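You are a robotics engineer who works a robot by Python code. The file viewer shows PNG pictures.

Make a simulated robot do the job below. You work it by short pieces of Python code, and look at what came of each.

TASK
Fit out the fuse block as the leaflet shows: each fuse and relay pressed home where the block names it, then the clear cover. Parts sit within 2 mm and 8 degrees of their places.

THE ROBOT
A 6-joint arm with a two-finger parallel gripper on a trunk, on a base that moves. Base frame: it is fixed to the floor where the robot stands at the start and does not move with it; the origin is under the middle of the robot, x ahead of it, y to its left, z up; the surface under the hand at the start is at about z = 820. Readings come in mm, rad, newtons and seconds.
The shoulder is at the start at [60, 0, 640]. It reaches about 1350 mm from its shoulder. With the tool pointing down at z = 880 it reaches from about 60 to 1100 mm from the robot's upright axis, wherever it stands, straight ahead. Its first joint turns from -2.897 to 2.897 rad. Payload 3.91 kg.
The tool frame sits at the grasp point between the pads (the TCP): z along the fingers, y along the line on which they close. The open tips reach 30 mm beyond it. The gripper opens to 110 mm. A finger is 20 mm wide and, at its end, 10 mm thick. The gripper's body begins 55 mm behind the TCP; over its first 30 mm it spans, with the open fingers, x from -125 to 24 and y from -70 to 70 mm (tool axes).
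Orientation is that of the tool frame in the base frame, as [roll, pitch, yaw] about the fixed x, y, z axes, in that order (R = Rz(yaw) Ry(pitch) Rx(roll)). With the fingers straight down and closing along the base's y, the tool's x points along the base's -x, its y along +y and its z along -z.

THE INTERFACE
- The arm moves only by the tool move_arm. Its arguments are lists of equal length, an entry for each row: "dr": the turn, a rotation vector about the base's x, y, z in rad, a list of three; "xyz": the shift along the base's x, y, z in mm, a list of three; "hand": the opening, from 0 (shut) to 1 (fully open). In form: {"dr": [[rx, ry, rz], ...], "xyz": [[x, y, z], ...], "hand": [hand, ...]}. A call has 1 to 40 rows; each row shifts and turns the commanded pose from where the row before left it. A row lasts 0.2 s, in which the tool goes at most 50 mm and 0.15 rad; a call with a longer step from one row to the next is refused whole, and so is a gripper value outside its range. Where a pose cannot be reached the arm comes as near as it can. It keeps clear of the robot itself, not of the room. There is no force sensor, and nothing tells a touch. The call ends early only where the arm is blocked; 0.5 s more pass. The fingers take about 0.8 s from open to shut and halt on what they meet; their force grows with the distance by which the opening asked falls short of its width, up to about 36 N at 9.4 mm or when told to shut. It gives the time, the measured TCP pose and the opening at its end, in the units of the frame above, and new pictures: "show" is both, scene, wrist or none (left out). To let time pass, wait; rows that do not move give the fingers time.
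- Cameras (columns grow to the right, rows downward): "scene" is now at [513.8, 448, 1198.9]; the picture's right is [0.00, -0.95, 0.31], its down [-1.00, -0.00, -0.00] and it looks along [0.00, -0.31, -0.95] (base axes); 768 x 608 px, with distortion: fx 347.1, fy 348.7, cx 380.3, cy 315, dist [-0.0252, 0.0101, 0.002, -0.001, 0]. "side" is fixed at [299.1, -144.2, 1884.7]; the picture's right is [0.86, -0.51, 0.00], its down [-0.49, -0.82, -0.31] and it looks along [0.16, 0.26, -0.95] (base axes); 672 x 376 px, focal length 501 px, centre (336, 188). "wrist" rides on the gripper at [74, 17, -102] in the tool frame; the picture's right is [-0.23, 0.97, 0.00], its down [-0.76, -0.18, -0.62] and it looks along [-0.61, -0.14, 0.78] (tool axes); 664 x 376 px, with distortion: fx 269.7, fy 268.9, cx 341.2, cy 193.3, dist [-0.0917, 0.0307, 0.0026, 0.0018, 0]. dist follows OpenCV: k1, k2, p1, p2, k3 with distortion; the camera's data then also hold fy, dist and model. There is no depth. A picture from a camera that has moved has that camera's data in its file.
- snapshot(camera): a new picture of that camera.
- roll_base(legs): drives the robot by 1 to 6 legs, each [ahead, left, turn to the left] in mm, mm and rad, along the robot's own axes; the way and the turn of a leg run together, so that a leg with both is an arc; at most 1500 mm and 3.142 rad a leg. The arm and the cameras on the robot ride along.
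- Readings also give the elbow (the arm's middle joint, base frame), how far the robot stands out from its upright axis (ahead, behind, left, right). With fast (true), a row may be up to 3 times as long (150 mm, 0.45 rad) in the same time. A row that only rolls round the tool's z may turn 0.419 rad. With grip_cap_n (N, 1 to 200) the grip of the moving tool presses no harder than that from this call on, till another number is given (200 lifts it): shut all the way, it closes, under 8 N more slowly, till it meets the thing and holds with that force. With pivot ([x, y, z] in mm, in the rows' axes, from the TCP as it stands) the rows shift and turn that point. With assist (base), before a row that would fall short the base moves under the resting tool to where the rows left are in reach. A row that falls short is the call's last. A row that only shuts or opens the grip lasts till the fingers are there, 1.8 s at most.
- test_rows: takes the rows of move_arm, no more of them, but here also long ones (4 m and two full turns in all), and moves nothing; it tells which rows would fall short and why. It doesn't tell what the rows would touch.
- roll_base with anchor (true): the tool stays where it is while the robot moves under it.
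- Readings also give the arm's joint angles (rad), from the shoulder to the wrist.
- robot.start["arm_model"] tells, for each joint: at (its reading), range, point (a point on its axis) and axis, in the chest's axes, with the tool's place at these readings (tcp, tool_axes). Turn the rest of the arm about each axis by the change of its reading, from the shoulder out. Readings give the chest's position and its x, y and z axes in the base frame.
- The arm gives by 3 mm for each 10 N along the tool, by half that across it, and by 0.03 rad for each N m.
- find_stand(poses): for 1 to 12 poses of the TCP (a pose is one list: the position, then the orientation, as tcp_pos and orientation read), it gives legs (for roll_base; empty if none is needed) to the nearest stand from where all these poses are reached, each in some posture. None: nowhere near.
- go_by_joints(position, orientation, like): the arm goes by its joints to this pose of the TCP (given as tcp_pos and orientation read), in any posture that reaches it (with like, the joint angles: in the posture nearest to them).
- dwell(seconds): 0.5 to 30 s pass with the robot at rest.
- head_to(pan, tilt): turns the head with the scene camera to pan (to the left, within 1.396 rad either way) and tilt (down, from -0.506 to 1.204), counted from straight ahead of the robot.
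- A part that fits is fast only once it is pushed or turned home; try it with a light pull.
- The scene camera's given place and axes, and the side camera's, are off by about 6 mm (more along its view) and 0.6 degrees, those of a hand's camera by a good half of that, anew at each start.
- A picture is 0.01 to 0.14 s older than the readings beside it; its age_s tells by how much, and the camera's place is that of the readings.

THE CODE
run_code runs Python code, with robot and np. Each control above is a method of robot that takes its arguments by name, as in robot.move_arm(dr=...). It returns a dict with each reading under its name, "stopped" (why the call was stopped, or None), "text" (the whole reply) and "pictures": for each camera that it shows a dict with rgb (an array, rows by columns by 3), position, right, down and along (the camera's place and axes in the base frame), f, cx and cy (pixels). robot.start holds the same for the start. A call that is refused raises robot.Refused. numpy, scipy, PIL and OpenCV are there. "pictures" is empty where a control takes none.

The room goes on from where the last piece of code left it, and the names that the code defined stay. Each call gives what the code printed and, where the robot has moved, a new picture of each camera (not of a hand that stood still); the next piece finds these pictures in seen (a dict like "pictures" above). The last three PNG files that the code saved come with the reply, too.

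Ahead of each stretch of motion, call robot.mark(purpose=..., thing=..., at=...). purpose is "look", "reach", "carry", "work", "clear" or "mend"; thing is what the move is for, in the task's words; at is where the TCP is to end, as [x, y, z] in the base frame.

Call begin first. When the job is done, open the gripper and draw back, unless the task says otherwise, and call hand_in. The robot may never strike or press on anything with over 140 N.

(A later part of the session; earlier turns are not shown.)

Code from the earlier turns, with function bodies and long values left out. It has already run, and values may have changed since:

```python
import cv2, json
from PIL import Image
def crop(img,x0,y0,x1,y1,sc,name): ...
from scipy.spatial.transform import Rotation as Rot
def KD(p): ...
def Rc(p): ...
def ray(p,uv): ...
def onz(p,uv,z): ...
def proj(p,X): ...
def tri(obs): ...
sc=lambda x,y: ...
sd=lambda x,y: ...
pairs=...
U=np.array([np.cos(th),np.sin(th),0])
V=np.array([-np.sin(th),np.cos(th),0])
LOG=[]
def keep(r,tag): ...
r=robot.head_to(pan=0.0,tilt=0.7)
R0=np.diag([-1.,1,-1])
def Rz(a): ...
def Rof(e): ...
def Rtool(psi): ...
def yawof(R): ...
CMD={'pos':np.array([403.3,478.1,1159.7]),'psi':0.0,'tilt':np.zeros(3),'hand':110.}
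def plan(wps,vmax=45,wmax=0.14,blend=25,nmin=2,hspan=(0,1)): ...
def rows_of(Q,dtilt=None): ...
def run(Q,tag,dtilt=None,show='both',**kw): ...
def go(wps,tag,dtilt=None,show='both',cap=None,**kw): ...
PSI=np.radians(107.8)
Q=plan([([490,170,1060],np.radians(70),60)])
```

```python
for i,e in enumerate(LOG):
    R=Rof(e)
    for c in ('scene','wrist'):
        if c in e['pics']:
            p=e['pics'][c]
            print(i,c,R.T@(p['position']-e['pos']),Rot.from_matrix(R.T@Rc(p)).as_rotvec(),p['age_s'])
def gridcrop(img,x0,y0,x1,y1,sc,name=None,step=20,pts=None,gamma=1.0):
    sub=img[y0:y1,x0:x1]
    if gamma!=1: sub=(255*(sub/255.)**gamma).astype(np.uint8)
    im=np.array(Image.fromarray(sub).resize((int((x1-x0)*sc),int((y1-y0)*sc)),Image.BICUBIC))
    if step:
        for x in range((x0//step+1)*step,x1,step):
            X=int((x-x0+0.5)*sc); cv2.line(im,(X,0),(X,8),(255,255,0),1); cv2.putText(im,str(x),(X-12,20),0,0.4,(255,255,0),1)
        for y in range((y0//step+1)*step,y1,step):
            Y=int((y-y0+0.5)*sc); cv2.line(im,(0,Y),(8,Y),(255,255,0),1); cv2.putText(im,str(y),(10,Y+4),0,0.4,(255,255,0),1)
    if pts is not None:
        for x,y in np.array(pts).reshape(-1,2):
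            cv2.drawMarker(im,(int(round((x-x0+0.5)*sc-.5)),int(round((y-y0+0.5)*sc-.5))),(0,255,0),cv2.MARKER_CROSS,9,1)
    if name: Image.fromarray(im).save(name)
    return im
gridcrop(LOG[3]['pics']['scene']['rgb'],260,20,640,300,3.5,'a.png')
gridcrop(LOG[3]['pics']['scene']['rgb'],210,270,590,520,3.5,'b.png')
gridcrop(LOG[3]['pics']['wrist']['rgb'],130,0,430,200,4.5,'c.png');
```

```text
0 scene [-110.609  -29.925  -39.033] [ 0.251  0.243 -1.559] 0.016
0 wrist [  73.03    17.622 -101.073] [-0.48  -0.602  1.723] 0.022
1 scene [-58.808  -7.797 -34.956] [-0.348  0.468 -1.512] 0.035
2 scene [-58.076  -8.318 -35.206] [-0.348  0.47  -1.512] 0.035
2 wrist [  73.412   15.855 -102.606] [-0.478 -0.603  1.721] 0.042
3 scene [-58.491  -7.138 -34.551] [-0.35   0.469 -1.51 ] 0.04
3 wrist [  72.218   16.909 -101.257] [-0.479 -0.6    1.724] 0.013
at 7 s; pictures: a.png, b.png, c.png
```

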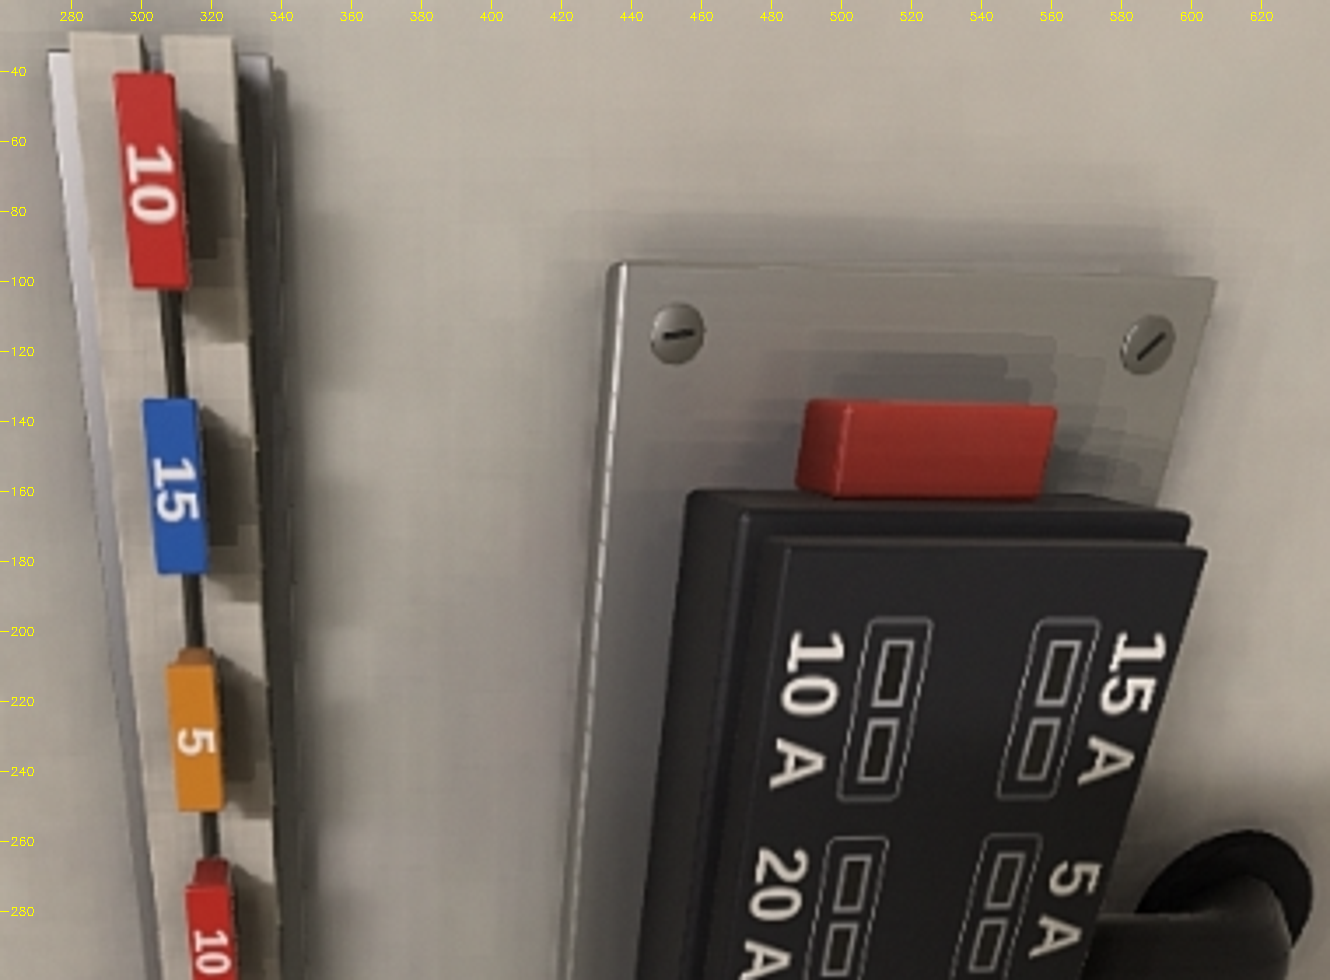

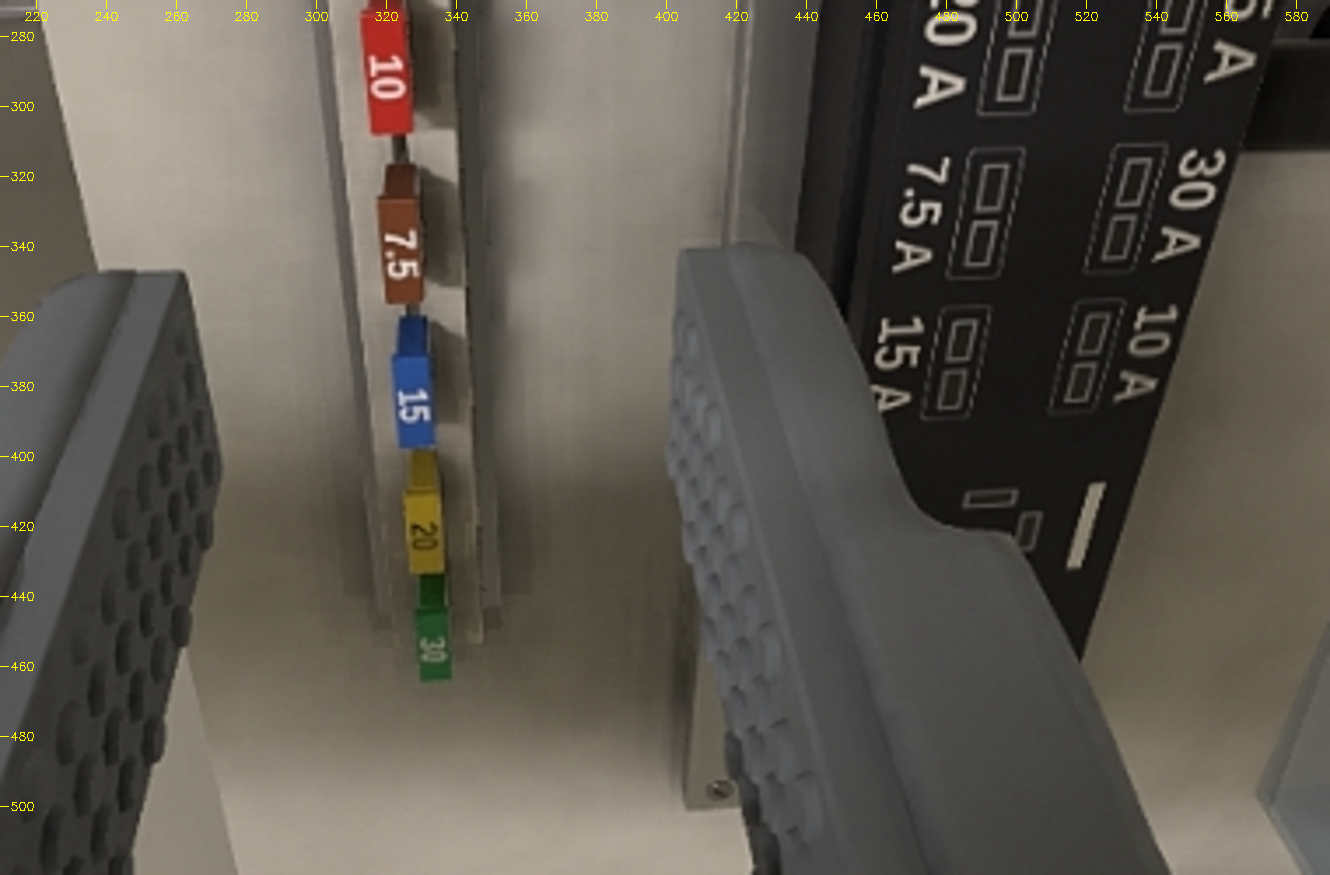

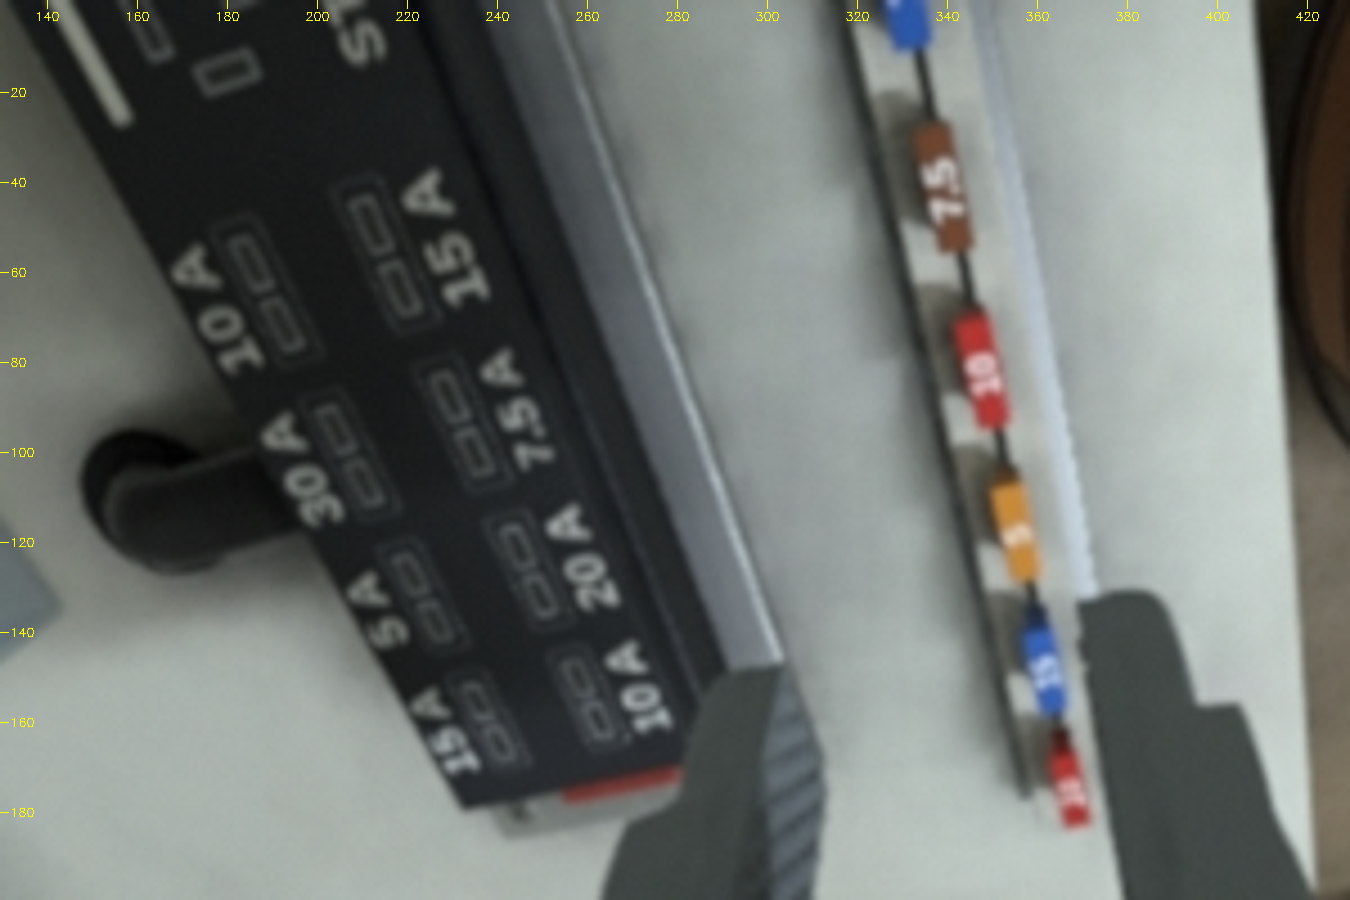

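```python
s3=LOG[3]['pics']['scene'];w3=LOG[3]['pics']['wrist'];s2=LOG[2]['pics']['scene'];w2=LOG[2]['pics']['wrist']
ca=lambda X,Y:(260+X/3.5-.5,20+Y/3.5-.5); cb=lambda X,Y:(210+X/3.5-.5,270+Y/3.5-.5); cc=lambda X,Y:(130+X/4.5-.5,Y/4.5-.5)
print('f4',tri([(s3,cb(387,72)),(w3,cc(982,371))]))
print('f2',tri([(s3,ca(175,489)),(w3,cc(1044,671))]))
print('near1',tri([(s3,ca(884,713)),(w3,cc(587,700))]))
print('far4',tri([(s3,cb(1086,357)),(w3,cc(267,296))]))
print('screwA',tri([(s3,ca(1148,345)),(w3,cc(521,810)),(s2,(513,211))]))
print('tipL',tri([(s3,cb(184,271)),(w3,cc(1090,665))]))
gridcrop(s2['rgb'],350,180,650,450,4,'a.png')
gridcrop(w2['rgb'],60,0,460,260,3.3,'b.png');
```

```text
f4 (array([525.841,   5.609, 843.479]), [array([1.1, 0.1]), array([ 0.7, -0. ])])
f2 (array([509.149,  60.036, 849.787]), [array([-0.2, -0. ]), array([-0.1, -0. ])])
near1 (array([591.743,  63.43 , 863.157]), [array([8.4, 0.8]), array([ 3.4, -1.5])])
far4 (array([636.979,  -4.718, 857.868]), [array([7.4, 1.7]), array([ 4.9, -2.1])])
screwA (array([618.437, 113.505, 828.036]), [array([ 7.4, -9.3]), array([ 4.6, -3. ]), array([6. , 1.1])])
tipL (array([512.253,  21.94 , 916.801]), [array([0.3, 0. ]), array([0.1, 0. ])])
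at 7 s; pictures: a.png, b.png
```

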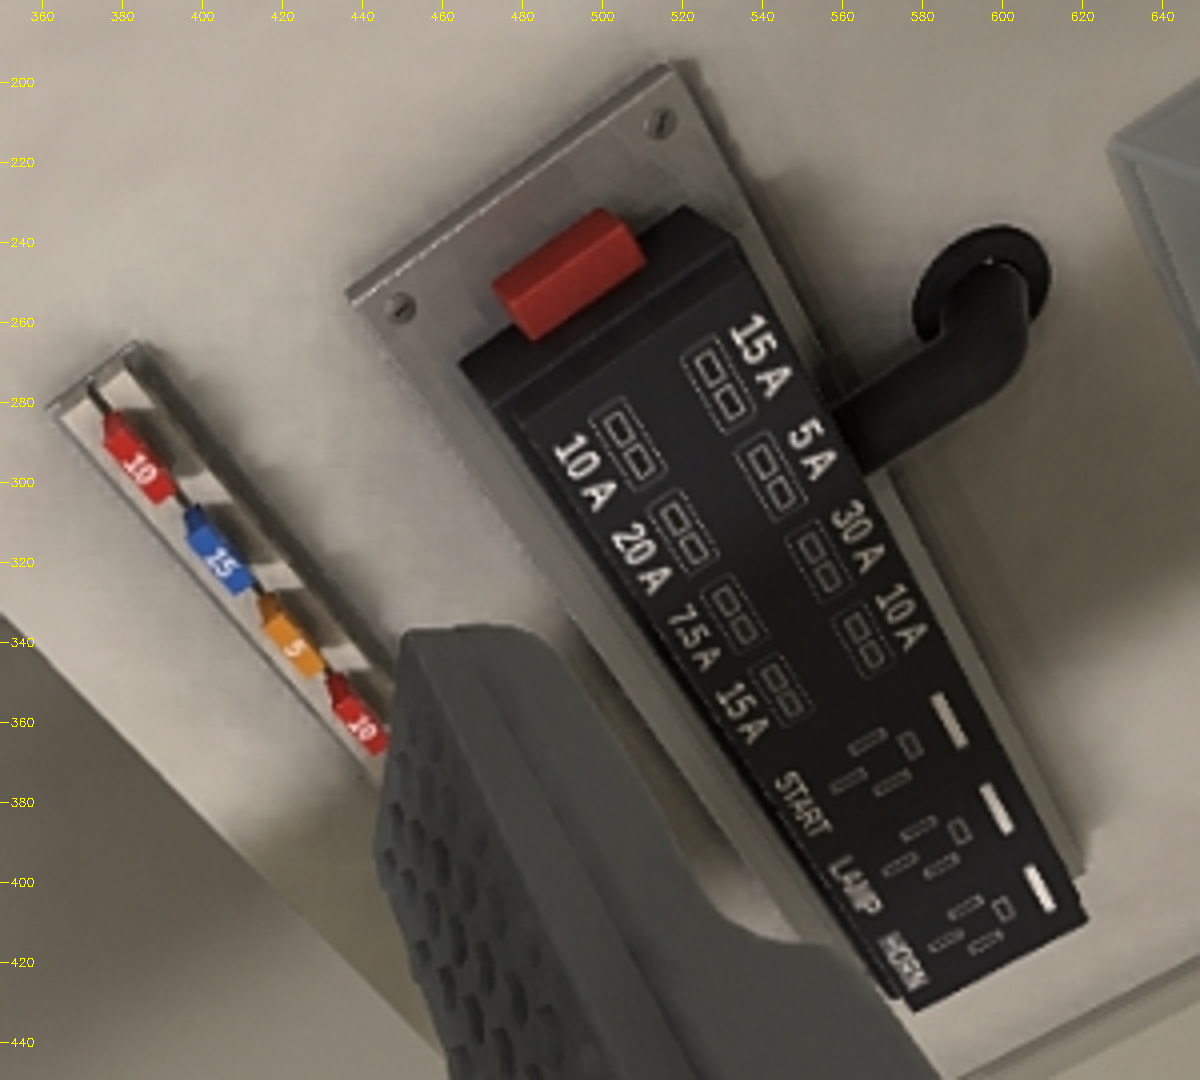

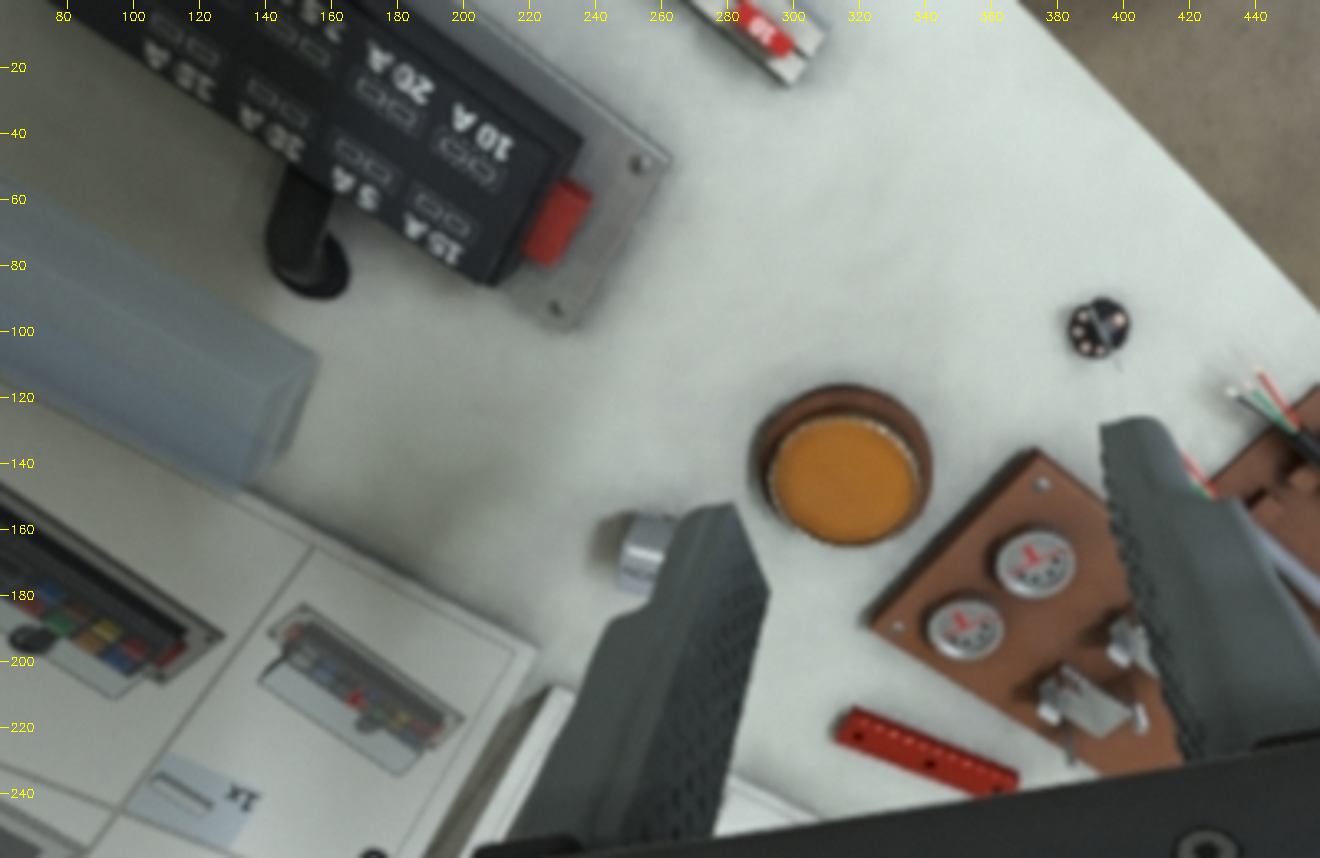

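```python
from scipy.sparse import lil_matrix
import scipy.sparse as sps
def rv(x): return Rot.from_rotvec(x).as_matrix()
def nominal():
    N={}
    for c,idx in (('scene',range(1,len(LOG))),('wrist',range(len(LOG))),('scene0',[0])):
        ts=[];Rs=[]
        for i in idx:
            e=LOG[i];cn=c.rstrip('0')
            if cn in e['pics']:
                p=e['pics'][cn];R=Rof(e);ts.append(R.T@(p['position']-e['pos']));Rs.append(R.T@Rc(p))
        N[c]=(np.mean(ts,0),Rot.from_matrix(Rs).mean().as_matrix())
    return N
NOM=nominal()
NOM['wrist']=(np.array([73.,16.9,-101.7]),NOM['wrist'][1])
def toolprior(i):
    e=LOG[i]
    if 'prior' in e: return e['prior']
    ts=[e['pos']];Rs=[Rof(e)]
    for c in ('scene','wrist'):
        if c in e['pics'] and not(i==0 and c=='scene'):
            Rs.append(Rc(e['pics'][c])@NOM[c][1].T)
    R=Rot.from_matrix(Rs).mean().as_matrix()
    for c in ('scene','wrist'):
        if c in e['pics'] and not(i==0 and c=='scene'):
            ts.append(e['pics'][c]['position']-R@NOM[c][0])
    e['prior']=(np.mean(ts,0),R); return e['prior']
CAL={'scene':np.zeros(7),'wrist':np.zeros(7),'side':np.zeros(7),'fing':np.array([10.,30.,0.])}
DT={}
def tool(i,dt=None):
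    t,R=toolprior(i); d=DT.get(i,np.zeros(6)) if dt is None else dt
    return t+d[:3],rv(d[3:])@R
def mount(c,cal=None,first=False):
    d=(cal or CAL)[c]; t,R=NOM['scene0' if first else c]
    return t+R@d[:3],R@rv(d[3:6])
def mkcam(p,pos,R,fs):
    q=dict(p);q['position']=pos;q['right'],q['down'],q['along']=R.T;q['f']=p['f']*(1+fs);q['fy']=p.get('fy',p['f'])*(1+fs);return q
def cam(i,c,cal=None,dt=None):
    cal=cal or CAL
    if c=='side':
        p=LOG[i]['pics'][c];d=cal[c];R=Rc(p);return mkcam(p,p['position']+R@d[:3],R@rv(d[3:6]),d[6])
    t,R=tool(i,dt);mt,mR=mount(c,cal,first=(i==0 and c=='scene'))
    return mkcam(LOG[i]['pics'][c],t+R@mt,R@mR,cal[c][6])
def tcam(i,c,cal=None):
    cal=cal or CAL;mt,mR=mount(c,cal);return mkcam(LOG[i]['pics'][c],mt,mR,cal[c][6])
def fproj(p,X):
    R=np.array([p['right'],p['down'],p['along']]).T
    c=(np.asarray(X,float).reshape(-1,3)-p['position'])@R; x=c[:,0]/c[:,2];y=c[:,1]/c[:,2]
    k1,k2,p1,p2,k3=p.get('dist',np.zeros(5));r2=x*x+y*y;g=1+r2*(k1+r2*(k2+r2*k3))
    return np.c_[p['f']*(x*g+2*p1*x*y+p2*(r2+2*x*x))+p['cx'],p.get('fy',p['f'])*(y*g+p1*(r2+2*y*y)+2*p2*x*y)+p['cy']]
OBS={} # (name,i,c)->(uv,sigma)
PT={}
FOBS=[] # (i,c,sx,sy,uv,sigma)
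def addobs(i,c,f,d,sig=0.7):
    for n,xy in d.items(): OBS[(n,i,c)]=(np.array(f(*xy),float),sig)
addobs(2,'scene',lambda X,Y:(350+X/4-.5,180+Y/4-.5),dict(screwA=(660,123),screwB=(400,308),far1=(718,386),far2=(771,476),far3=(819,561),far4=(863,641),near1=(628,445),near2=(682,533),near3=(734,615),near4=(781,691),bar1=(950,720),bar2=(997,809),bar3=(1040,888),f1=(140,466),f2=(221,561),f3=(294,646),f4=(362,726)))
addobs(2,'wrist',lambda X,Y:(60+X/3.3-.5,Y/3.3-.5),dict(screwA=(556,307),screwB=(640,163),far1=(442,213),far2=(362,161),far3=(278,104),far4=(185,44),near1=(470,164),near2=(387,105),near3=(299,44),f1=(761,29),jigNR=(1042,484),jigFR=(898,627)))
addobs(3,'scene',ca,dict(screwA=(1148,345),screwB=(678,334),near1=(884,713),far1=(1048,712),f1=(153,185),f2=(175,489),f3=(196,739)))
addobs(3,'scene',cb,dict(f4=(387,72),f5=(400,251),f6=(413,402),f7=(424,533),f8=(433,647),near3=(985,214),near4=(956,363),far3=(1126,209),far4=(1086,357),bar1=(1085,526)))
addobs(3,'wrist',cc,dict(f1=(1071,790),f2=(1044,671),f3=(1016,532),f4=(982,371),f5=(944,189),near1=(587,700),near2=(527,573),near3=(461,426),near4=(386,257),far1=(486,720),far2=(422,598),far3=(349,458),far4=(267,296)))
for k,(a,b) in pairs.items():
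    if k.startswith('cov') or k=='grom': continue
    OBS[(k,0,'scene')]=(np.array(sc(*a)),0.8);OBS[(k,0,'side')]=(np.array(sd(*b)),0.8)
idn=lambda x,y:(x,y)
addobs(2,'scene',idn,dict(jigNR=(293,24)),1.)
addobs(1,'scene',idn,dict(jigNR=(549,70),jigNL=(268,169),jigFL=(216,50)),1.)
addobs(0,'scene',idn,dict(jigNR=(414,323),jigNL=(152,415),jigFL=(116,314),jigFR=(389,240)),1.)
addobs(0,'side',lambda X,Y:(170+X/5-.5,Y/5-.5),dict(jigNR=(755,667),jigNL=(324,313),jigFL=(467,182),jigFR=(896,523)))
addobs(0,'wrist',lambda X,Y:(X/2-.5,Y/2-.5),dict(jigNR=(491,283),jigNL=(779,110),jigFL=(829,219)))
FOBS=[(3,'scene',-1,1,cb(184,271),1.5),(3,'scene',1,1,cb(221,465),2),(3,'scene',-1,-1,cb(678,251),1.5),(3,'scene',1,-1,cb(667,440),2),
(3,'wrist',1,1,cc(1078,603),1),(3,'wrist',1,-1,cc(779,665),1),(3,'wrist',-1,-1,cc(826,770),1.5),
(2,'scene',-1,-1,(350+402/4-.5,180+631/4-.5),1.5),(2,'scene',1,-1,(350+374/4-.5,180+850/4-.5),2),
(2,'wrist',1,1,(60+1100/3.3-.5,425/3.3-.5),1),(2,'wrist',1,-1,(60+733/3.3-.5,503/3.3-.5),1),(2,'wrist',-1,-1,(60+770/3.3-.5,592/3.3-.5),1.5)]
PLANES={}  # group -> names sharing a z
def BA(verbose=True,sigT=0.35,sigR=0.001,frames=None,fixcal=False):
    O={k:v for k,v in OBS.items() if frames is None or k[1] in frames}
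    names=sorted({k[0] for k in O if sum(1 for j in O if j[0]==k[0])>1})
    for n in names:
        if n not in PT: PT[n]=tri([(cam(k[1],k[2]),v[0]) for k,v in O.items() if k[0]==n])[0]
    fr=sorted({k[1] for k in O if k[2]!='side'})
    groups={}
    for k,v in O.items():
        if k[0] in names: groups.setdefault((k[1],k[2]),[]).append((names.index(k[0]),v[0],v[1]))
    G=[(i,c,np.array([a[0] for a in g]),np.array([a[1] for a in g]),np.array([a[2] for a in g])) for (i,c),g in groups.items()]
    x0=np.r_[CAL['scene'],CAL['wrist'],CAL['side'],CAL['fing'],np.concatenate([DT.get(i,np.zeros(6)) for i in fr]),np.concatenate([PT[n] for n in names])]
    o1=24;o2=o1+6*len(fr)
    pl=[[names.index(n) for n in g if n in names] for g in PLANES.values()]
    def unpack(x):
        return {'scene':x[0:7],'wrist':x[7:14],'side':x[14:21],'fing':x[21:24]},{i:x[o1+6*j:o1+6*j+6] for j,i in enumerate(fr)},x[o2:].reshape(-1,3)
    def res(x,parts=False):
        cal,dt,X=unpack(x);r=[]
        for i,c,ix,uv,sg in G:
            r.append(((fproj(cam(i,c,cal,dt.get(i)),X[ix])-uv)/sg[:,None]).ravel())
        rf=[]
        for i,c,sx,sy,uv,sg in FOBS:
            hx,tz,wo=cal['fing']
            rf.append((fproj(tcam(i,c,cal),[sx*hx,sy*(LOG[i]['w']/2+wo),tz])[0]-uv)/sg)
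        if parts: return r,rf
        pr=[cal['scene']/[4,4,6,.01,.01,.01,.003],cal['wrist']/[2.5,2.5,4,.006,.006,.006,.003],cal['side']/[5,5,9,.01,.01,.01,.003],(cal['fing']-[10,30,0])/[1,0.7,0.7]]
        pr+=[dt[i]/np.r_[[sigT]*3,[sigR]*3] for i in fr]
        pz=[(X[g,2]-X[g,2].mean())/0.15 for g in pl if len(g)>1]
        return np.concatenate(r+rf+pr+pz)
    # sparse-aware numeric jacobian
    def jac(x):
        r0=res(x);J=np.zeros((len(r0),len(x)))
        for j in range(o1):
            h=1e-5;y=x.copy();y[j]+=h;J[:,j]=(res(y)-r0)/h
        cal,dt,X=unpack(x);row=0
        for i,c,ix,uv,sg in G:
            n=len(ix);p=cam(i,c,cal,dt.get(i));u0=fproj(p,X[ix])
            for a in range(3):
                d=np.zeros(3);d[a]=1e-3;g=(fproj(p,X[ix]+d)-u0)/1e-3/sg[:,None]
                J[row+2*np.arange(n),o2+3*ix+a]=g[:,0];J[row+2*np.arange(n)+1,o2+3*ix+a]=g[:,1]
            if c!='side':
                for a in range(6):
                    d=dt[i].copy();d[a]+=1e-5
                    J[row:row+2*n,o1+6*fr.index(i)+a]=((fproj(cam(i,c,cal,d),X[ix])-u0)/1e-5/sg[:,None]).ravel()
            row+=2*n
        row+=2*len(FOBS)+24
        for j in range(len(fr)):
            J[row+np.arange(6),o1+6*j+np.arange(6)]=1/np.r_[[sigT]*3,[sigR]*3];row+=6
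        for g in pl:
            if len(g)>1:
                m=len(g);J[np.ix_(row+np.arange(m),o2+3*np.array(g)+2)]=(np.eye(m)-1/m)/0.15;row+=m
        return J
    x=x0.copy();nobs=sum(2*len(g[2]) for g in G)+2*len(FOBS)
    for it in range(12):
        r=res(x);J=jac(x);w=np.ones(len(r))
        if it>1: w[:nobs]=1/np.sqrt(1+(r[:nobs]/2)**2)
        Jw=J*w[:,None];H=Jw.T@Jw;dx=-np.linalg.solve(H+1e-9*np.eye(len(x)),Jw.T@(r*w));x+=dx
        if it>3 and np.abs(dx).max()<0.01: break
    cal,dt,X=unpack(x);CAL.update({k:v.copy() for k,v in cal.items()});DT.update({k:v.copy() for k,v in dt.items()})
    for n,p in zip(names,X): PT[n]=p.copy()
    sdv=np.sqrt(np.diag(np.linalg.inv(H)))
    r,rf=res(x,True)
    if verbose:
        for k,j in (('scene',0),('wrist',7),('side',14)): print(k,CAL[k][:3],CAL[k][3:]*1000,'sd',sdv[j:j+3],sdv[j+3:j+7]*1000)
        print('fing',CAL['fing'],np.array(rf).ravel().round(1))
        print('rms',[(i,c,len(ix),round(float(np.sqrt(np.mean((rr.reshape(-1,2)*sg[:,None])**2))),2)) for (i,c,ix,uv,sg),rr in zip(G,r)][-14:])
        for i in fr[-6:]: print('dT',i,DT[i][:3],DT[i][3:]*1000)
    return {n:sdv[o2+3*j:o2+3*j+3] for j,n in enumerate(names)}
PLANES['block']=[f'{a}{k}' for a in('far','near') for k in (1,2,3,4)]+['bar1','bar2','bar3']
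PLANES['fuse']=[f'f{k}' for k in range(1,9)]
SD=BA()
uvz=lambda X:np.array([np.dot(X,U),np.dot(X,V),X[2]])
for n in sorted(PT): print(n,uvz(PT[n]).round(1),SD[n].round(1))
```

```text
scene [-2.555  3.707 -9.82 ] [ 5.497 19.313 -3.466  0.104] sd [0.266 0.456 0.822] [1.994 1.637 2.033 2.396]
wrist [ 0.521 -1.188 -1.665] [ 2.294  3.116 -0.569  0.111] sd [0.435 0.634 1.078] [3.053 2.112 2.172 2.78 ]
side [ 0.048  0.428 -1.891] [ 0.122 -3.945 -2.158 -0.288] sd [4.354 4.359 4.399] [3.889 3.863 2.79  2.832]
fing [ 9.36  29.833  0.93 ] [-0.4 -0.2 -0.4 -0.2 -0.1 -0.4  0.  -0.2 -0.5 -0.2  1.  -0.4  0.1  2.3  0.3  1.   0.1  0.2 -0.5  0.2  0.4 -0.4  0.  -0.6]
rms [(2, 'scene', 18, 0.19), (2, 'wrist', 12, 0.46), (3, 'scene', 17, 0.16), (3, 'wrist', 13, 0.2), (0, 'scene', 17, 0.36), (0, 'side', 17, 0.18), (1, 'scene', 3, 0.45), (0, 'wrist', 3, 0.38)]
dT 0 [-0.21  -0.031  0.018] [-0.281  0.331 -0.235]
dT 1 [ 0.098  0.005 -0.001] [ 0.026 -0.264 -0.266]
dT 2 [ 0.134  0.023 -0.014] [ 0.325 -0.107  0.073]
dT 3 [-0.021  0.006 -0.005] [-0.211  0.047  0.114]
bar1 [ 615.2 -238.6  860. ] [0.7 0.7 0.8]
bar2 [ 615.2 -274.9  860. ] [0.8 1.  0.8]
bar3 [ 615.4 -310.7  860. ] [0.9 1.1 0.8]
f1 [501.2 -67.6 843.7] [0.4 0.5 0.8]
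f2 [501.1 -97.6 843.7] [0.4 0.5 0.8]
f3 [ 501.3 -127.5  843.7] [0.4 0.5 0.8]
f4 [ 501.2 -157.6  843.7] [0.4 0.6 0.8]
f5 [ 501.1 -187.6  843.7] [0.5 0.6 0.8]
f6 [ 501.3 -217.7  843.7] [0.6 0.8 0.9]
f7 [ 501.4 -247.9  843.7] [0.6 0.9 0.9]
f8 [ 501.4 -278.1  843.7] [0.7 1.1 0.9]
far1 [ 606.9 -120.6  860. ] [0.5 0.5 0.8]
far2 [ 607.  -147.6  860. ] [0.6 0.6 0.8]
far3 [ 607.  -174.4  860. ] [0.5 0.5 0.8]
far4 [ 607.  -201.3  860. ] [0.6 0.6 0.8]
jigFL [664.5 392.5 834. ] [1.  1.2 3.8]
jigFR [666.3 113.9 831.1] [1. 1. 2.]
jigNL [566.9 392.5 835.5] [0.9 1.  3.2]
jigNR [566.6 112.9 833.4] [0.6 0.6 1.5]
near1 [ 585.9 -120.4  860. ] [0.5 0.5 0.8]
near2 [ 586.  -147.1  860. ] [0.5 0.5 0.8]
near3 [ 585.9 -174.3  860. ] [0.5 0.5 0.8]
near4 [ 585.8 -201.5  860. ] [0.5 0.6 0.8]
screwA [628.7 -80.3 827.5] [0.6 0.5 1.2]
screwB [564.4 -80.4 827.8] [0.5 0.5 1.3]
at 7 s; pictures: none, as the robot has not moved
```

```python
Z=np.array([0,0,1.])
def W3(u,v,z): return u*U+v*V+z*Z
def warp(p,O,A,B,na,nb,res,interp=cv2.INTER_CUBIC,img=None):
    a=(np.arange(na)-(na-1)/2)*res;b=(np.arange(nb)-(nb-1)/2)*res
    X=O+a[None,:,None]*A+b[:,None,None]*B
    uv=fproj(p,X.reshape(-1,3)).reshape(nb,na,2).astype(np.float32)
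    im=p['rgb'] if img is None else img
    out=cv2.remap(im,uv[...,0],uv[...,1],interp,borderMode=cv2.BORDER_CONSTANT)
    ok=(uv[...,0]>1)&(uv[...,0]<im.shape[1]-2)&(uv[...,1]>1)&(uv[...,1]<im.shape[0]-2)
    return out,ok
def ortho(p,u0,u1,v0,v1,z,res=0.2,name=None,tick=10,gamma=1,pts=None):
    # picture right = -v, picture up = +u  (as seen by someone at the bench)
    na=int(round((v1-v0)/res))+1;nb=int(round((u1-u0)/res))+1
    im,_=warp(p,W3((u0+u1)/2,(v0+v1)/2,z),-V,-U,na,nb,res)
    if gamma!=1: im=(255*(im/255.)**gamma).astype(np.uint8)
    im=np.ascontiguousarray(im)
    if tick:
        for v in np.arange(np.ceil(v0/tick)*tick,v1,tick):
            X=int(round((v1-v)/res));cv2.line(im,(X,0),(X,8),(255,255,0),1);cv2.putText(im,'%d'%v,(X-16,20),0,0.35,(255,255,0),1)
        for u in np.arange(np.ceil(u0/tick)*tick,u1,tick):
            Y=int(round((u1-u)/res));cv2.line(im,(0,Y),(8,Y),(255,255,0),1);cv2.putText(im,'%d'%u,(10,Y+4),0,0.35,(255,255,0),1)
    if pts is not None:
        for X in pts:
            a=uvz(X);cv2.drawMarker(im,(int(round((v1-a[1])/res)),int(round((u1-a[0])/res))),(0,255,0),cv2.MARKER_CROSS,11,1)
    if name: Image.fromarray(im).save(name)
    return im
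a=ortho(cam(3,'scene'),565,630,-345,-90,860,0.18,gamma=.7,pts=[PT[n] for n in PLANES['block']])
b=ortho(cam(2,'scene'),565,630,-345,-90,860,0.18,gamma=.7,pts=[PT[n] for n in PLANES['block']])
Image.fromarray(np.vstack([a,b])).save('a.png')
a=ortho(cam(3,'scene'),485,517,-180,-45,843.7,0.1,pts=[PT[n] for n in PLANES['fuse']],tick=5)
b=ortho(cam(3,'wrist'),485,517,-180,-45,843.7,0.1,pts=[PT[n] for n in PLANES['fuse']],tick=5)
c=ortho(cam(3,'scene'),485,517,-300,-165,843.7,0.1,pts=[PT[n] for n in PLANES['fuse']],tick=5)
Image.fromarray(np.vstack([a,b,c])).save('b.png')
# side elevation of rack from the start picture
im,_=warp(cam(0,'side'),W3(501,-170,835),-V,-Z,1300,200,0.2)
im2,_=warp(cam(2,'scene'),W3(498.5,-170,835),-V,-Z,1300,200,0.2)
Image.fromarray(np.vstack([im,im2])).save('c.png')
```

```text
at 7 s; pictures: a.png, b.png, c.png
```

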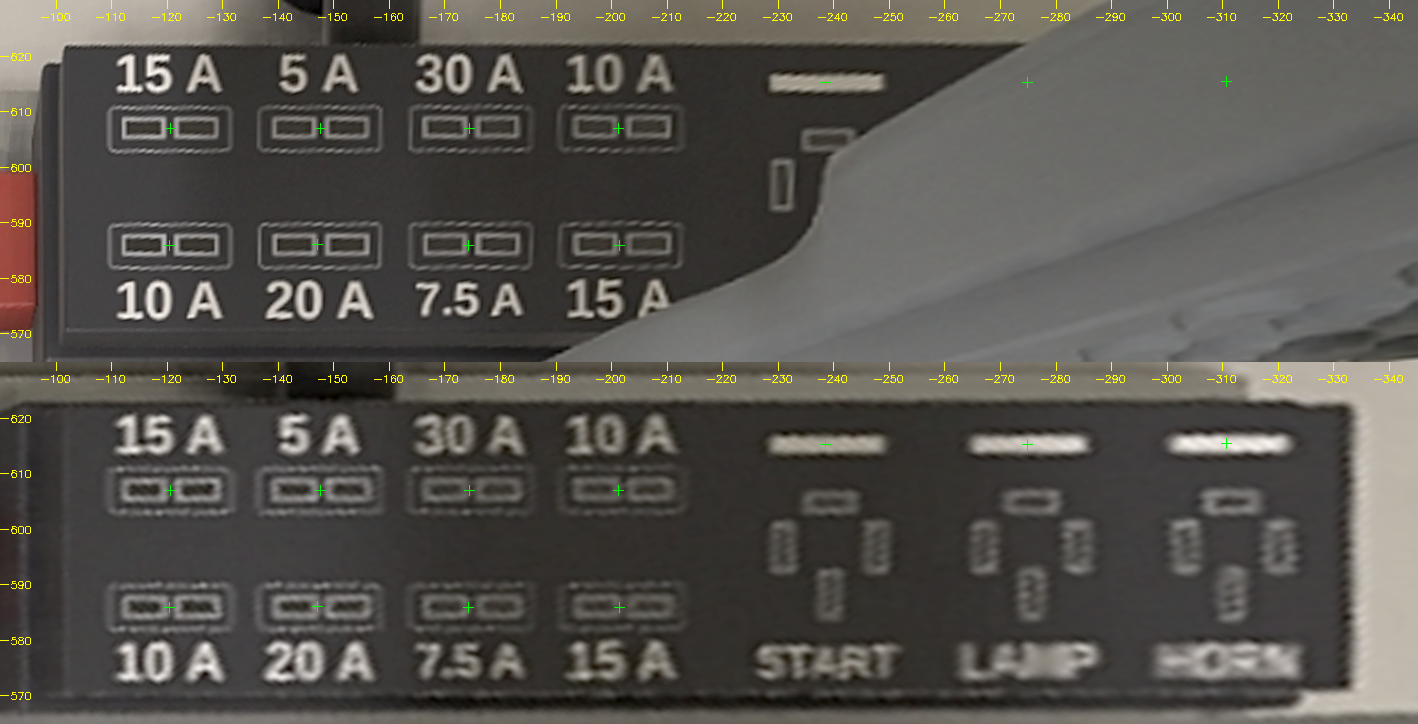

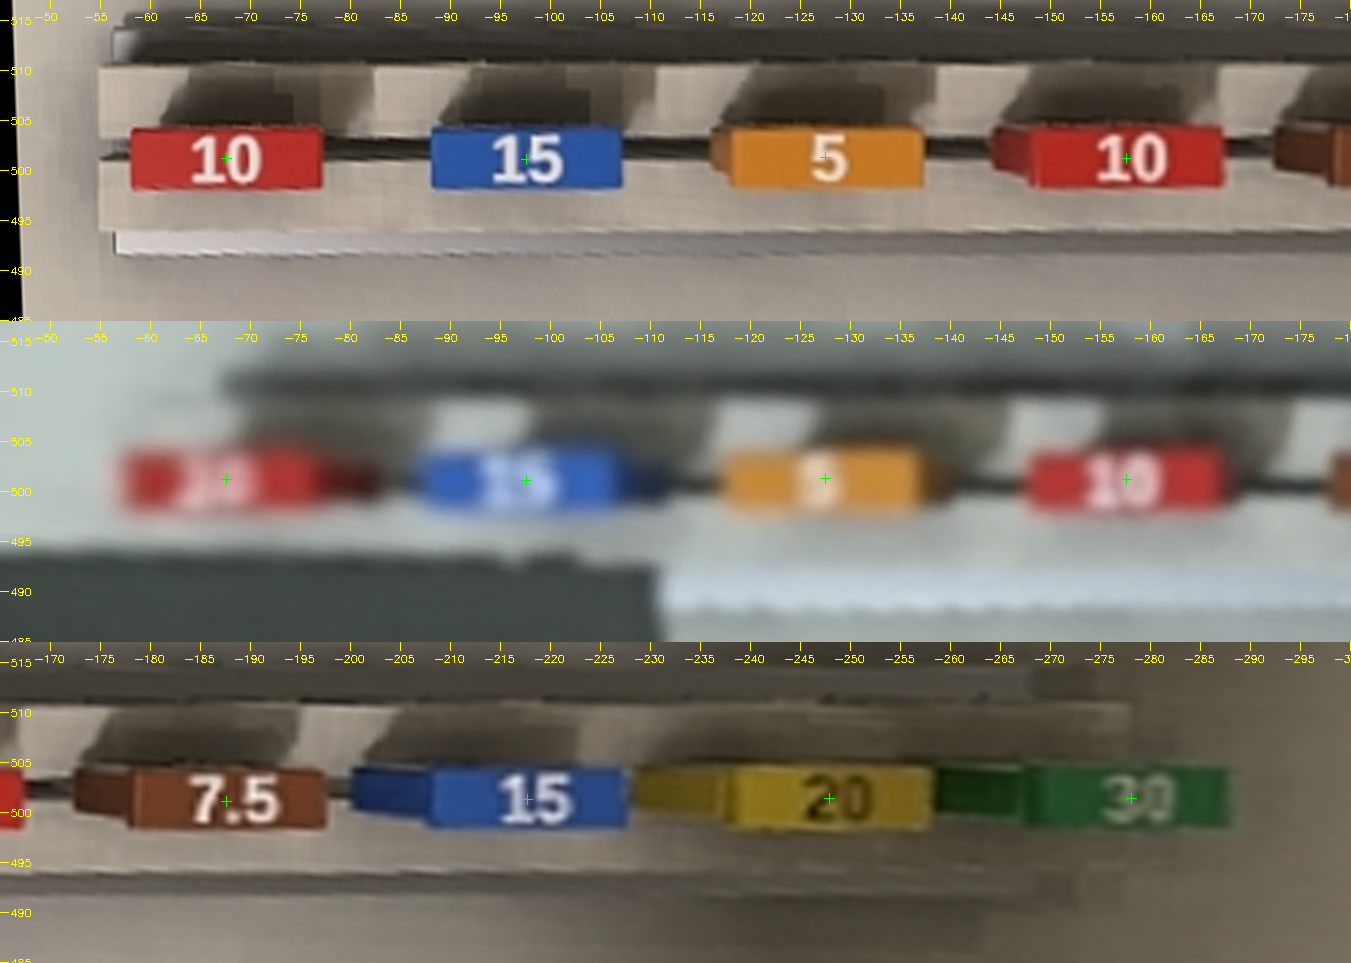

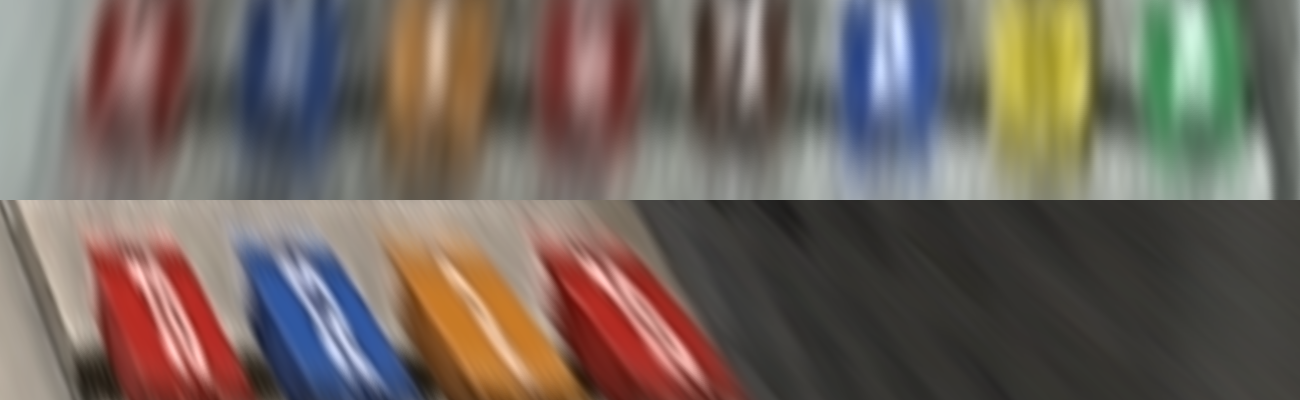

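```python
REF={} # name -> (i,c,uv,halfu,halfv)
def gray(p):
    if 'g' not in p: p['g']=p['rgb'].astype(np.float32)@np.array([.3,.45,.25],np.float32)
    return p['g']
def gimg(i,c): return gray(LOG[i]['pics'][c])
def mmpp(p,X):
    u=fproj(p,[X,X+U,X+V]);return 1/np.linalg.norm(u[1]-u[0]),1/np.linalg.norm(u[2]-u[0])
def subpix(s):
    y,x=np.unravel_index(np.argmax(s),s.shape)
    if not(0<y<s.shape[0]-1 and 0<x<s.shape[1]-1): return None
    dx=(s[y,x-1]-s[y,x+1])/(2*(s[y,x-1]-2*s[y,x]+s[y,x+1])-1e-12);dy=(s[y-1,x]-s[y+1,x])/(2*(s[y-1,x]-2*s[y,x]+s[y+1,x])-1e-12)
    return x+dx-(s.shape[1]-1)/2,y+dy-(s.shape[0]-1)/2,s[y,x]
BL={'scene':0.55,'wrist':1.0,'side':0.6}
def match(n,i,c,srch=3.0,res=0.12):
    ri,rc,ruv,hu,hv=REF[n];pr=cam(ri,rc);X=onz(pr,ruv,PT[n][2]);p=cam(i,c);Y=PT[n]
    if np.dot(Y-p['position'],p['along'])<15: return None
    uv=fproj(p,Y)[0];h,w=p['rgb'].shape[:2]
    cc_=(Y-p['position']);
    if np.dot(cc_,p['along'])/np.linalg.norm(cc_)<0.55 or not(4<uv[0]<w-4 and 4<uv[1]<h-4): return None
    na=2*int(hv/res)+1;nb=2*int(hu/res)+1;m=int(srch/res)
    T,ok=warp(pr,X,-V,-U,na,nb,res,img=gimg(ri,rc))
    I,ok=warp(p,Y,-V,-U,na+2*m,nb+2*m,res,img=gimg(i,c))
    if ok[m:-m,m:-m].mean()<0.98: return None
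    a=np.array(mmpp(pr,X))*BL[rc];b=np.array(mmpp(p,Y))*BL[c]
    sT=np.sqrt(np.maximum(b*b-a*a,1e-4))/res;sI=np.sqrt(np.maximum(a*a-b*b,1e-4))/res
    T=cv2.GaussianBlur(T,(0,0),sT[1],sigmaY=sT[0]);I=cv2.GaussianBlur(I,(0,0),sI[1],sigmaY=sI[0])
    r=subpix(cv2.matchTemplate(I,T,cv2.TM_CCOEFF_NORMED))
    if r is None: return None
    Xm=Y-V*r[0]*res-U*r[1]*res
    return fproj(p,Xm)[0],r[2],uvz(Xm-Y)[:2]
def symcentre(i,c,X,hu,hv,res=0.1,srch=1.5):
    p=cam(i,c)
    for it in range(2):
        na=2*int(hv/res)+1;nb=2*int(hu/res)+1;m=int(2*srch/res)
        I,_=warp(p,X,-V,-U,na+2*m,nb+2*m,res,img=gimg(i,c));T=I[m:-m,m:-m][::-1,::-1].copy()
        r=subpix(cv2.matchTemplate(I,T,cv2.TM_CCOEFF_NORMED));X=X-V*r[0]*res/2-U*r[1]*res/2
    return X,r[2]
def newlm(n,i,c,X,hu,hv,group=None):
    for k in [k for k in OBS if k[0]==n]: del OBS[k]
    uv=fproj(cam(i,c),X)[0];REF[n]=(i,c,uv,hu,hv);PT[n]=np.array(X);OBS[(n,i,c)]=(uv,0.25)
    if group and n not in PLANES[group]: PLANES[group].append(n)
GONE={} # name -> first frame in which it is no longer valid
def matchall(i,cams=('scene','wrist'),names=None,srch=3.0,thr=0.88,verbose=False):
    cnt={}
    for c in cams:
        if c not in LOG[i]['pics']: continue
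        for n in (names or REF):
            if GONE.get(n,1e9)<=i or REF[n][:2]==(i,c): continue
            r=match(n,i,c,srch)
            if r is not None and r[1]>thr:
                OBS[(n,i,c)]=(r[0],0.25 if r[1]>0.94 else 0.4);cnt[c]=cnt.get(c,0)+1
                if verbose: print(n,c,round(float(r[1]),2),r[2])
            else: OBS.pop((n,i,c),None)
    return cnt
for row in('far','near'):
    for k in (1,2,3,4):
        n=f'{row}{k}';X,q=symcentre(3,'scene',PT[n],5,12);print(n,uvz(X),q)
        newlm(n,3,'scene',X,5,12,'block')
        if (row,k)!=('near',4): newlm('L'+n,3,'scene',X+U*(9.7 if row=='far' else -10),4.3,11,'block')
        else: newlm('L'+n,3,'scene',X-U*10+V*4,4.3,6.5,'block')
for k in range(1,9):
    n=f'f{k}';newlm(n,3,'scene',PT[n],2.9,6.5,'fuse')
for k in (1,2,3):
    X,q=symcentre(2,'scene',PT[f'bar{k}'],4,13);newlm(f'bar{k}',2,'scene',X,4,13,'block');print(uvz(X),q)
    newlm(f'sock{k}',2,'scene',X-U*19.5-V*0.3,13,13,'block');newlm(f'name{k}',2,'scene',X-U*39.5,4,13,'block')
for n in('screwA','screwB'): newlm(n,3,'scene',PT[n],5,5)
for it in range(2):
    for i in (0,2,3): print(i,matchall(i,('scene','wrist','side') if i==0 else ('scene','wrist'),thr=0.85))
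    SD=BA(verbose=it==1)
for n in sorted(PT): print(n,uvz(PT[n]).round(1),end='; ')
```

```text
far1 [ 606.991 -120.499  859.96 ] 0.67917895
far2 [ 607.057 -147.572  859.96 ] 0.77221334
far3 [ 607.134 -174.679  859.97 ] 0.7278427
far4 [ 607.177 -201.828  859.978] 0.7664371
near1 [ 585.924 -120.523  859.966] 0.76722646
near2 [ 585.965 -147.605  859.969] 0.77880424
near3 [ 586.023 -174.759  859.968] 0.7894729
near4 [ 586.099 -201.877  859.964] 0.7655982
[ 615.218 -238.919  859.954] 0.99078494
[ 615.268 -275.381  859.958] 0.961091
[ 615.33  -311.247  859.959] 0.9961504
0 {'scene': 24, 'wrist': 23, 'side': 20}
2 {'scene': 22, 'wrist': 12}
3 {'scene': 1, 'wrist': 21}
0 {'scene': 24, 'wrist': 23, 'side': 20}
2 {'scene': 22, 'wrist': 12}
3 {'scene': 1, 'wrist': 21}
scene [-2.758  3.564 -9.578] [ 5.765 20.189 -3.566  2.115] sd [0.21  0.342 0.576] [1.161 1.183 1.198 1.825]
wrist [-0.194 -1.055 -1.34 ] [ 4.985  5.324 -2.92   1.639] sd [0.29  0.488 0.651] [1.238 1.285 1.076 1.994]
side [0.568 0.874 1.724] [ 0.362 -4.194 -4.151  0.173] sd [3.92  4.014 3.63 ] [3.586 3.545 1.937 2.823]
fing [ 9.391 30.133  0.853] [-0.1 -0.2 -0.2 -0.1  0.  -0.3  0.  -0.   0.2 -0.1  1.9 -0.5  0.6  2.4  0.5  1.   0.2  0.3  0.3  0.4  1.1 -0.5  0.5 -0.5]
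rms [(2, 'wrist', 14, 0.14), (2, 'scene', 32, 0.09), (1, 'scene', 3, 0.45), (0, 'scene', 28, 0.22), (0, 'side', 24, 0.12), (0, 'wrist', 26, 0.33), (3, 'scene', 27, 0.04), (3, 'wrist', 21, 0.09)]
dT 0 [-0.41  -0.04   0.154] [-0.825  0.433 -0.181]
dT 1 [ 0.094 -0.041 -0.013] [-0.11  -0.251 -0.266]
dT 2 [ 0.197 -0.071 -0.06 ] [ 0.594  0.194 -0.234]
dT 3 [ 0.118  0.157 -0.077] [-0.027 -0.045 -0.433]
Lfar1 [ 616.6 -120.4  859.8]; Lfar2 [ 616.6 -147.4  859.8]; Lfar3 [ 616.7 -174.4  859.8]; Lfar4 [ 616.7 -201.5  859.8]; Lnear1 [ 575.9 -120.4  859.8]; Lnear2 [ 576.  -147.4  859.8]; Lnear3 [ 576.  -174.5  859.8]; Lnear4 [ 576.1 -197.5  859.8]; bar1 [ 615.  -238.2  859.8]; bar2 [ 615.  -274.5  859.8]; bar3 [ 615.  -310.2  859.8]; f1 [501.5 -67.7 844.3]; f2 [501.4 -97.4 844.3]; f3 [ 501.5 -127.2  844.3]; f4 [ 501.5 -156.9  844.3]; f5 [ 501.4 -186.8  844.3]; f6 [ 501.6 -216.6  844.3]; f7 [ 501.7 -246.4  844.3]; f8 [ 501.7 -276.4  844.3]; far1 [ 606.9 -120.4  859.9]; far2 [ 606.9 -147.3  859.9]; far3 [ 606.9 -174.3  859.9]; far4 [ 606.9 -201.3  859.9]; jigFL [664.7 392.8 830.5]; jigFR [665.7 113.5 830.5]; jigNL [566.4 392.6 832.6]; jigNR [566.5 112.6 832.6]; name1 [ 575.5 -238.3  859.8]; name2 [ 575.6 -274.5  859.8]; name3 [ 575.6 -310.3  859.8]; near1 [ 585.9 -120.4  859.9]; near2 [ 585.9 -147.4  859.9]; near3 [ 585.9 -174.4  859.9]; near4 [ 586.  -201.4  859.9]; screwA [628.2 -80.3 828. ]; screwB [564.4 -80.4 827.7]; sock1 [ 595.5 -238.5  859.8]; sock2 [ 595.6 -274.7  859.9]; sock3 [ 595.6 -310.6  859.9];
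at 7 s; pictures: none, as the robot has not moved
```

```python
def state(i=None):
    i=len(LOG)-1 if i is None else i
    t,R=tool(i);psi=LOG[i]['cmd'][3]
    return t,R,t-LOG[i]['cmd'][:3],Rot.from_matrix(R@Rtool(psi).T).as_rotvec()
def report(i=None):
    t,R,off,er=state(i);print('tool uvz',uvz(t),'tip',uvz(t+30*R[:,2]),'off uvz',uvz(off),'roterr(u,v,z) mrad',uvz(er)*1000)
report()
t,R,off,er=state()
tgt=np.r_[PT['f4'][:2],886.]
e=go([(tgt-off,PSI,18)],'hover f4',dtilt=-er)
i=len(LOG)-1
print(matchall(i));SD=BA();report()
for n in PLANES['fuse']+['far1','far4']: print(n,uvz(PT[n]).round(1),end='; ')
```

```text
tool uvz [ 511.689 -142.741  956.354] tip [ 511.567 -142.674  926.354] off uvz [ 0.335 -1.669  1.354] roterr(u,v,z) mrad [ 2.235  4.068 -0.161]
4 hover f4 rows 4 t 9.0 pos [524.2   3.3 886.4] pos-cmd [-0.42  -2.055  1.754] roterr [ 0.003 -0.003  0.001] w 17.9 stopped None q [-0.007, -0.195, 0.0, 2.105, 0.003, 1.229, -1.876]
{'scene': 25, 'wrist': 19}
scene [-2.609  3.569 -9.496] [ 5.42  19.584 -4.203  0.811] sd [0.193 0.302 0.504] [0.862 1.    0.985 1.273]
wrist [-0.11  -0.957 -1.571] [ 5.682  5.198 -3.468  1.753] sd [0.253 0.46  0.512] [1.021 1.124 0.883 1.367]
side [0.615 1.096 0.439] [ 0.165 -4.212 -4.666 -0.003] sd [3.915 4.    3.546] [3.562 3.533 1.836 2.821]
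fing [ 9.411 30.09   0.885] [-0.4 -0.3 -0.4 -0.1 -0.2 -0.4 -0.1 -0.   0.2 -0.   1.8 -0.4  0.5  2.4  0.3  0.9  0.1  0.4  0.2  0.5  1.  -0.5  0.4 -0.5]
rms [(2, 'wrist', 14, 0.14), (2, 'scene', 32, 0.09), (1, 'scene', 3, 0.43), (0, 'scene', 28, 0.22), (0, 'side', 24, 0.13), (0, 'wrist', 26, 0.34), (3, 'scene', 27, 0.06), (3, 'wrist', 21, 0.09), (4, 'scene', 25, 0.08), (4, 'wrist', 19, 0.08)]
dT 0 [-0.441 -0.003  0.194] [-1.034  0.399 -0.285]
dT 1 [ 0.03  -0.063 -0.018] [-0.172 -0.074 -0.279]
dT 2 [ 0.147 -0.25  -0.001] [ 0.544  0.28  -0.16 ]
dT 3 [ 0.073 -0.25  -0.119] [-0.081  0.172 -0.58 ]
dT 4 [ 0.192  0.572 -0.053] [ 0.289  0.096 -0.274]
tool uvz [ 500.305 -156.793  886.167] tip [ 500.417 -156.727  856.167] off uvz [-0.838 -1.518  1.521] roterr(u,v,z) mrad [ 2.218 -3.735 -0.947]
f1 [501.3 -68.  844.1]; f2 [501.2 -97.8 844.1]; f3 [ 501.3 -127.6  844.1]; f4 [ 501.3 -157.4  844.1]; f5 [ 501.2 -187.4  844.1]; f6 [ 501.4 -217.3  844.1]; f7 [ 501.5 -247.2  844.1]; f8 [ 501.5 -277.2  844.2]; far1 [ 606.8 -120.8  859.7]; far4 [ 606.9 -201.8  859.8];
at 9 s; pictures: scene, wrist, side
```

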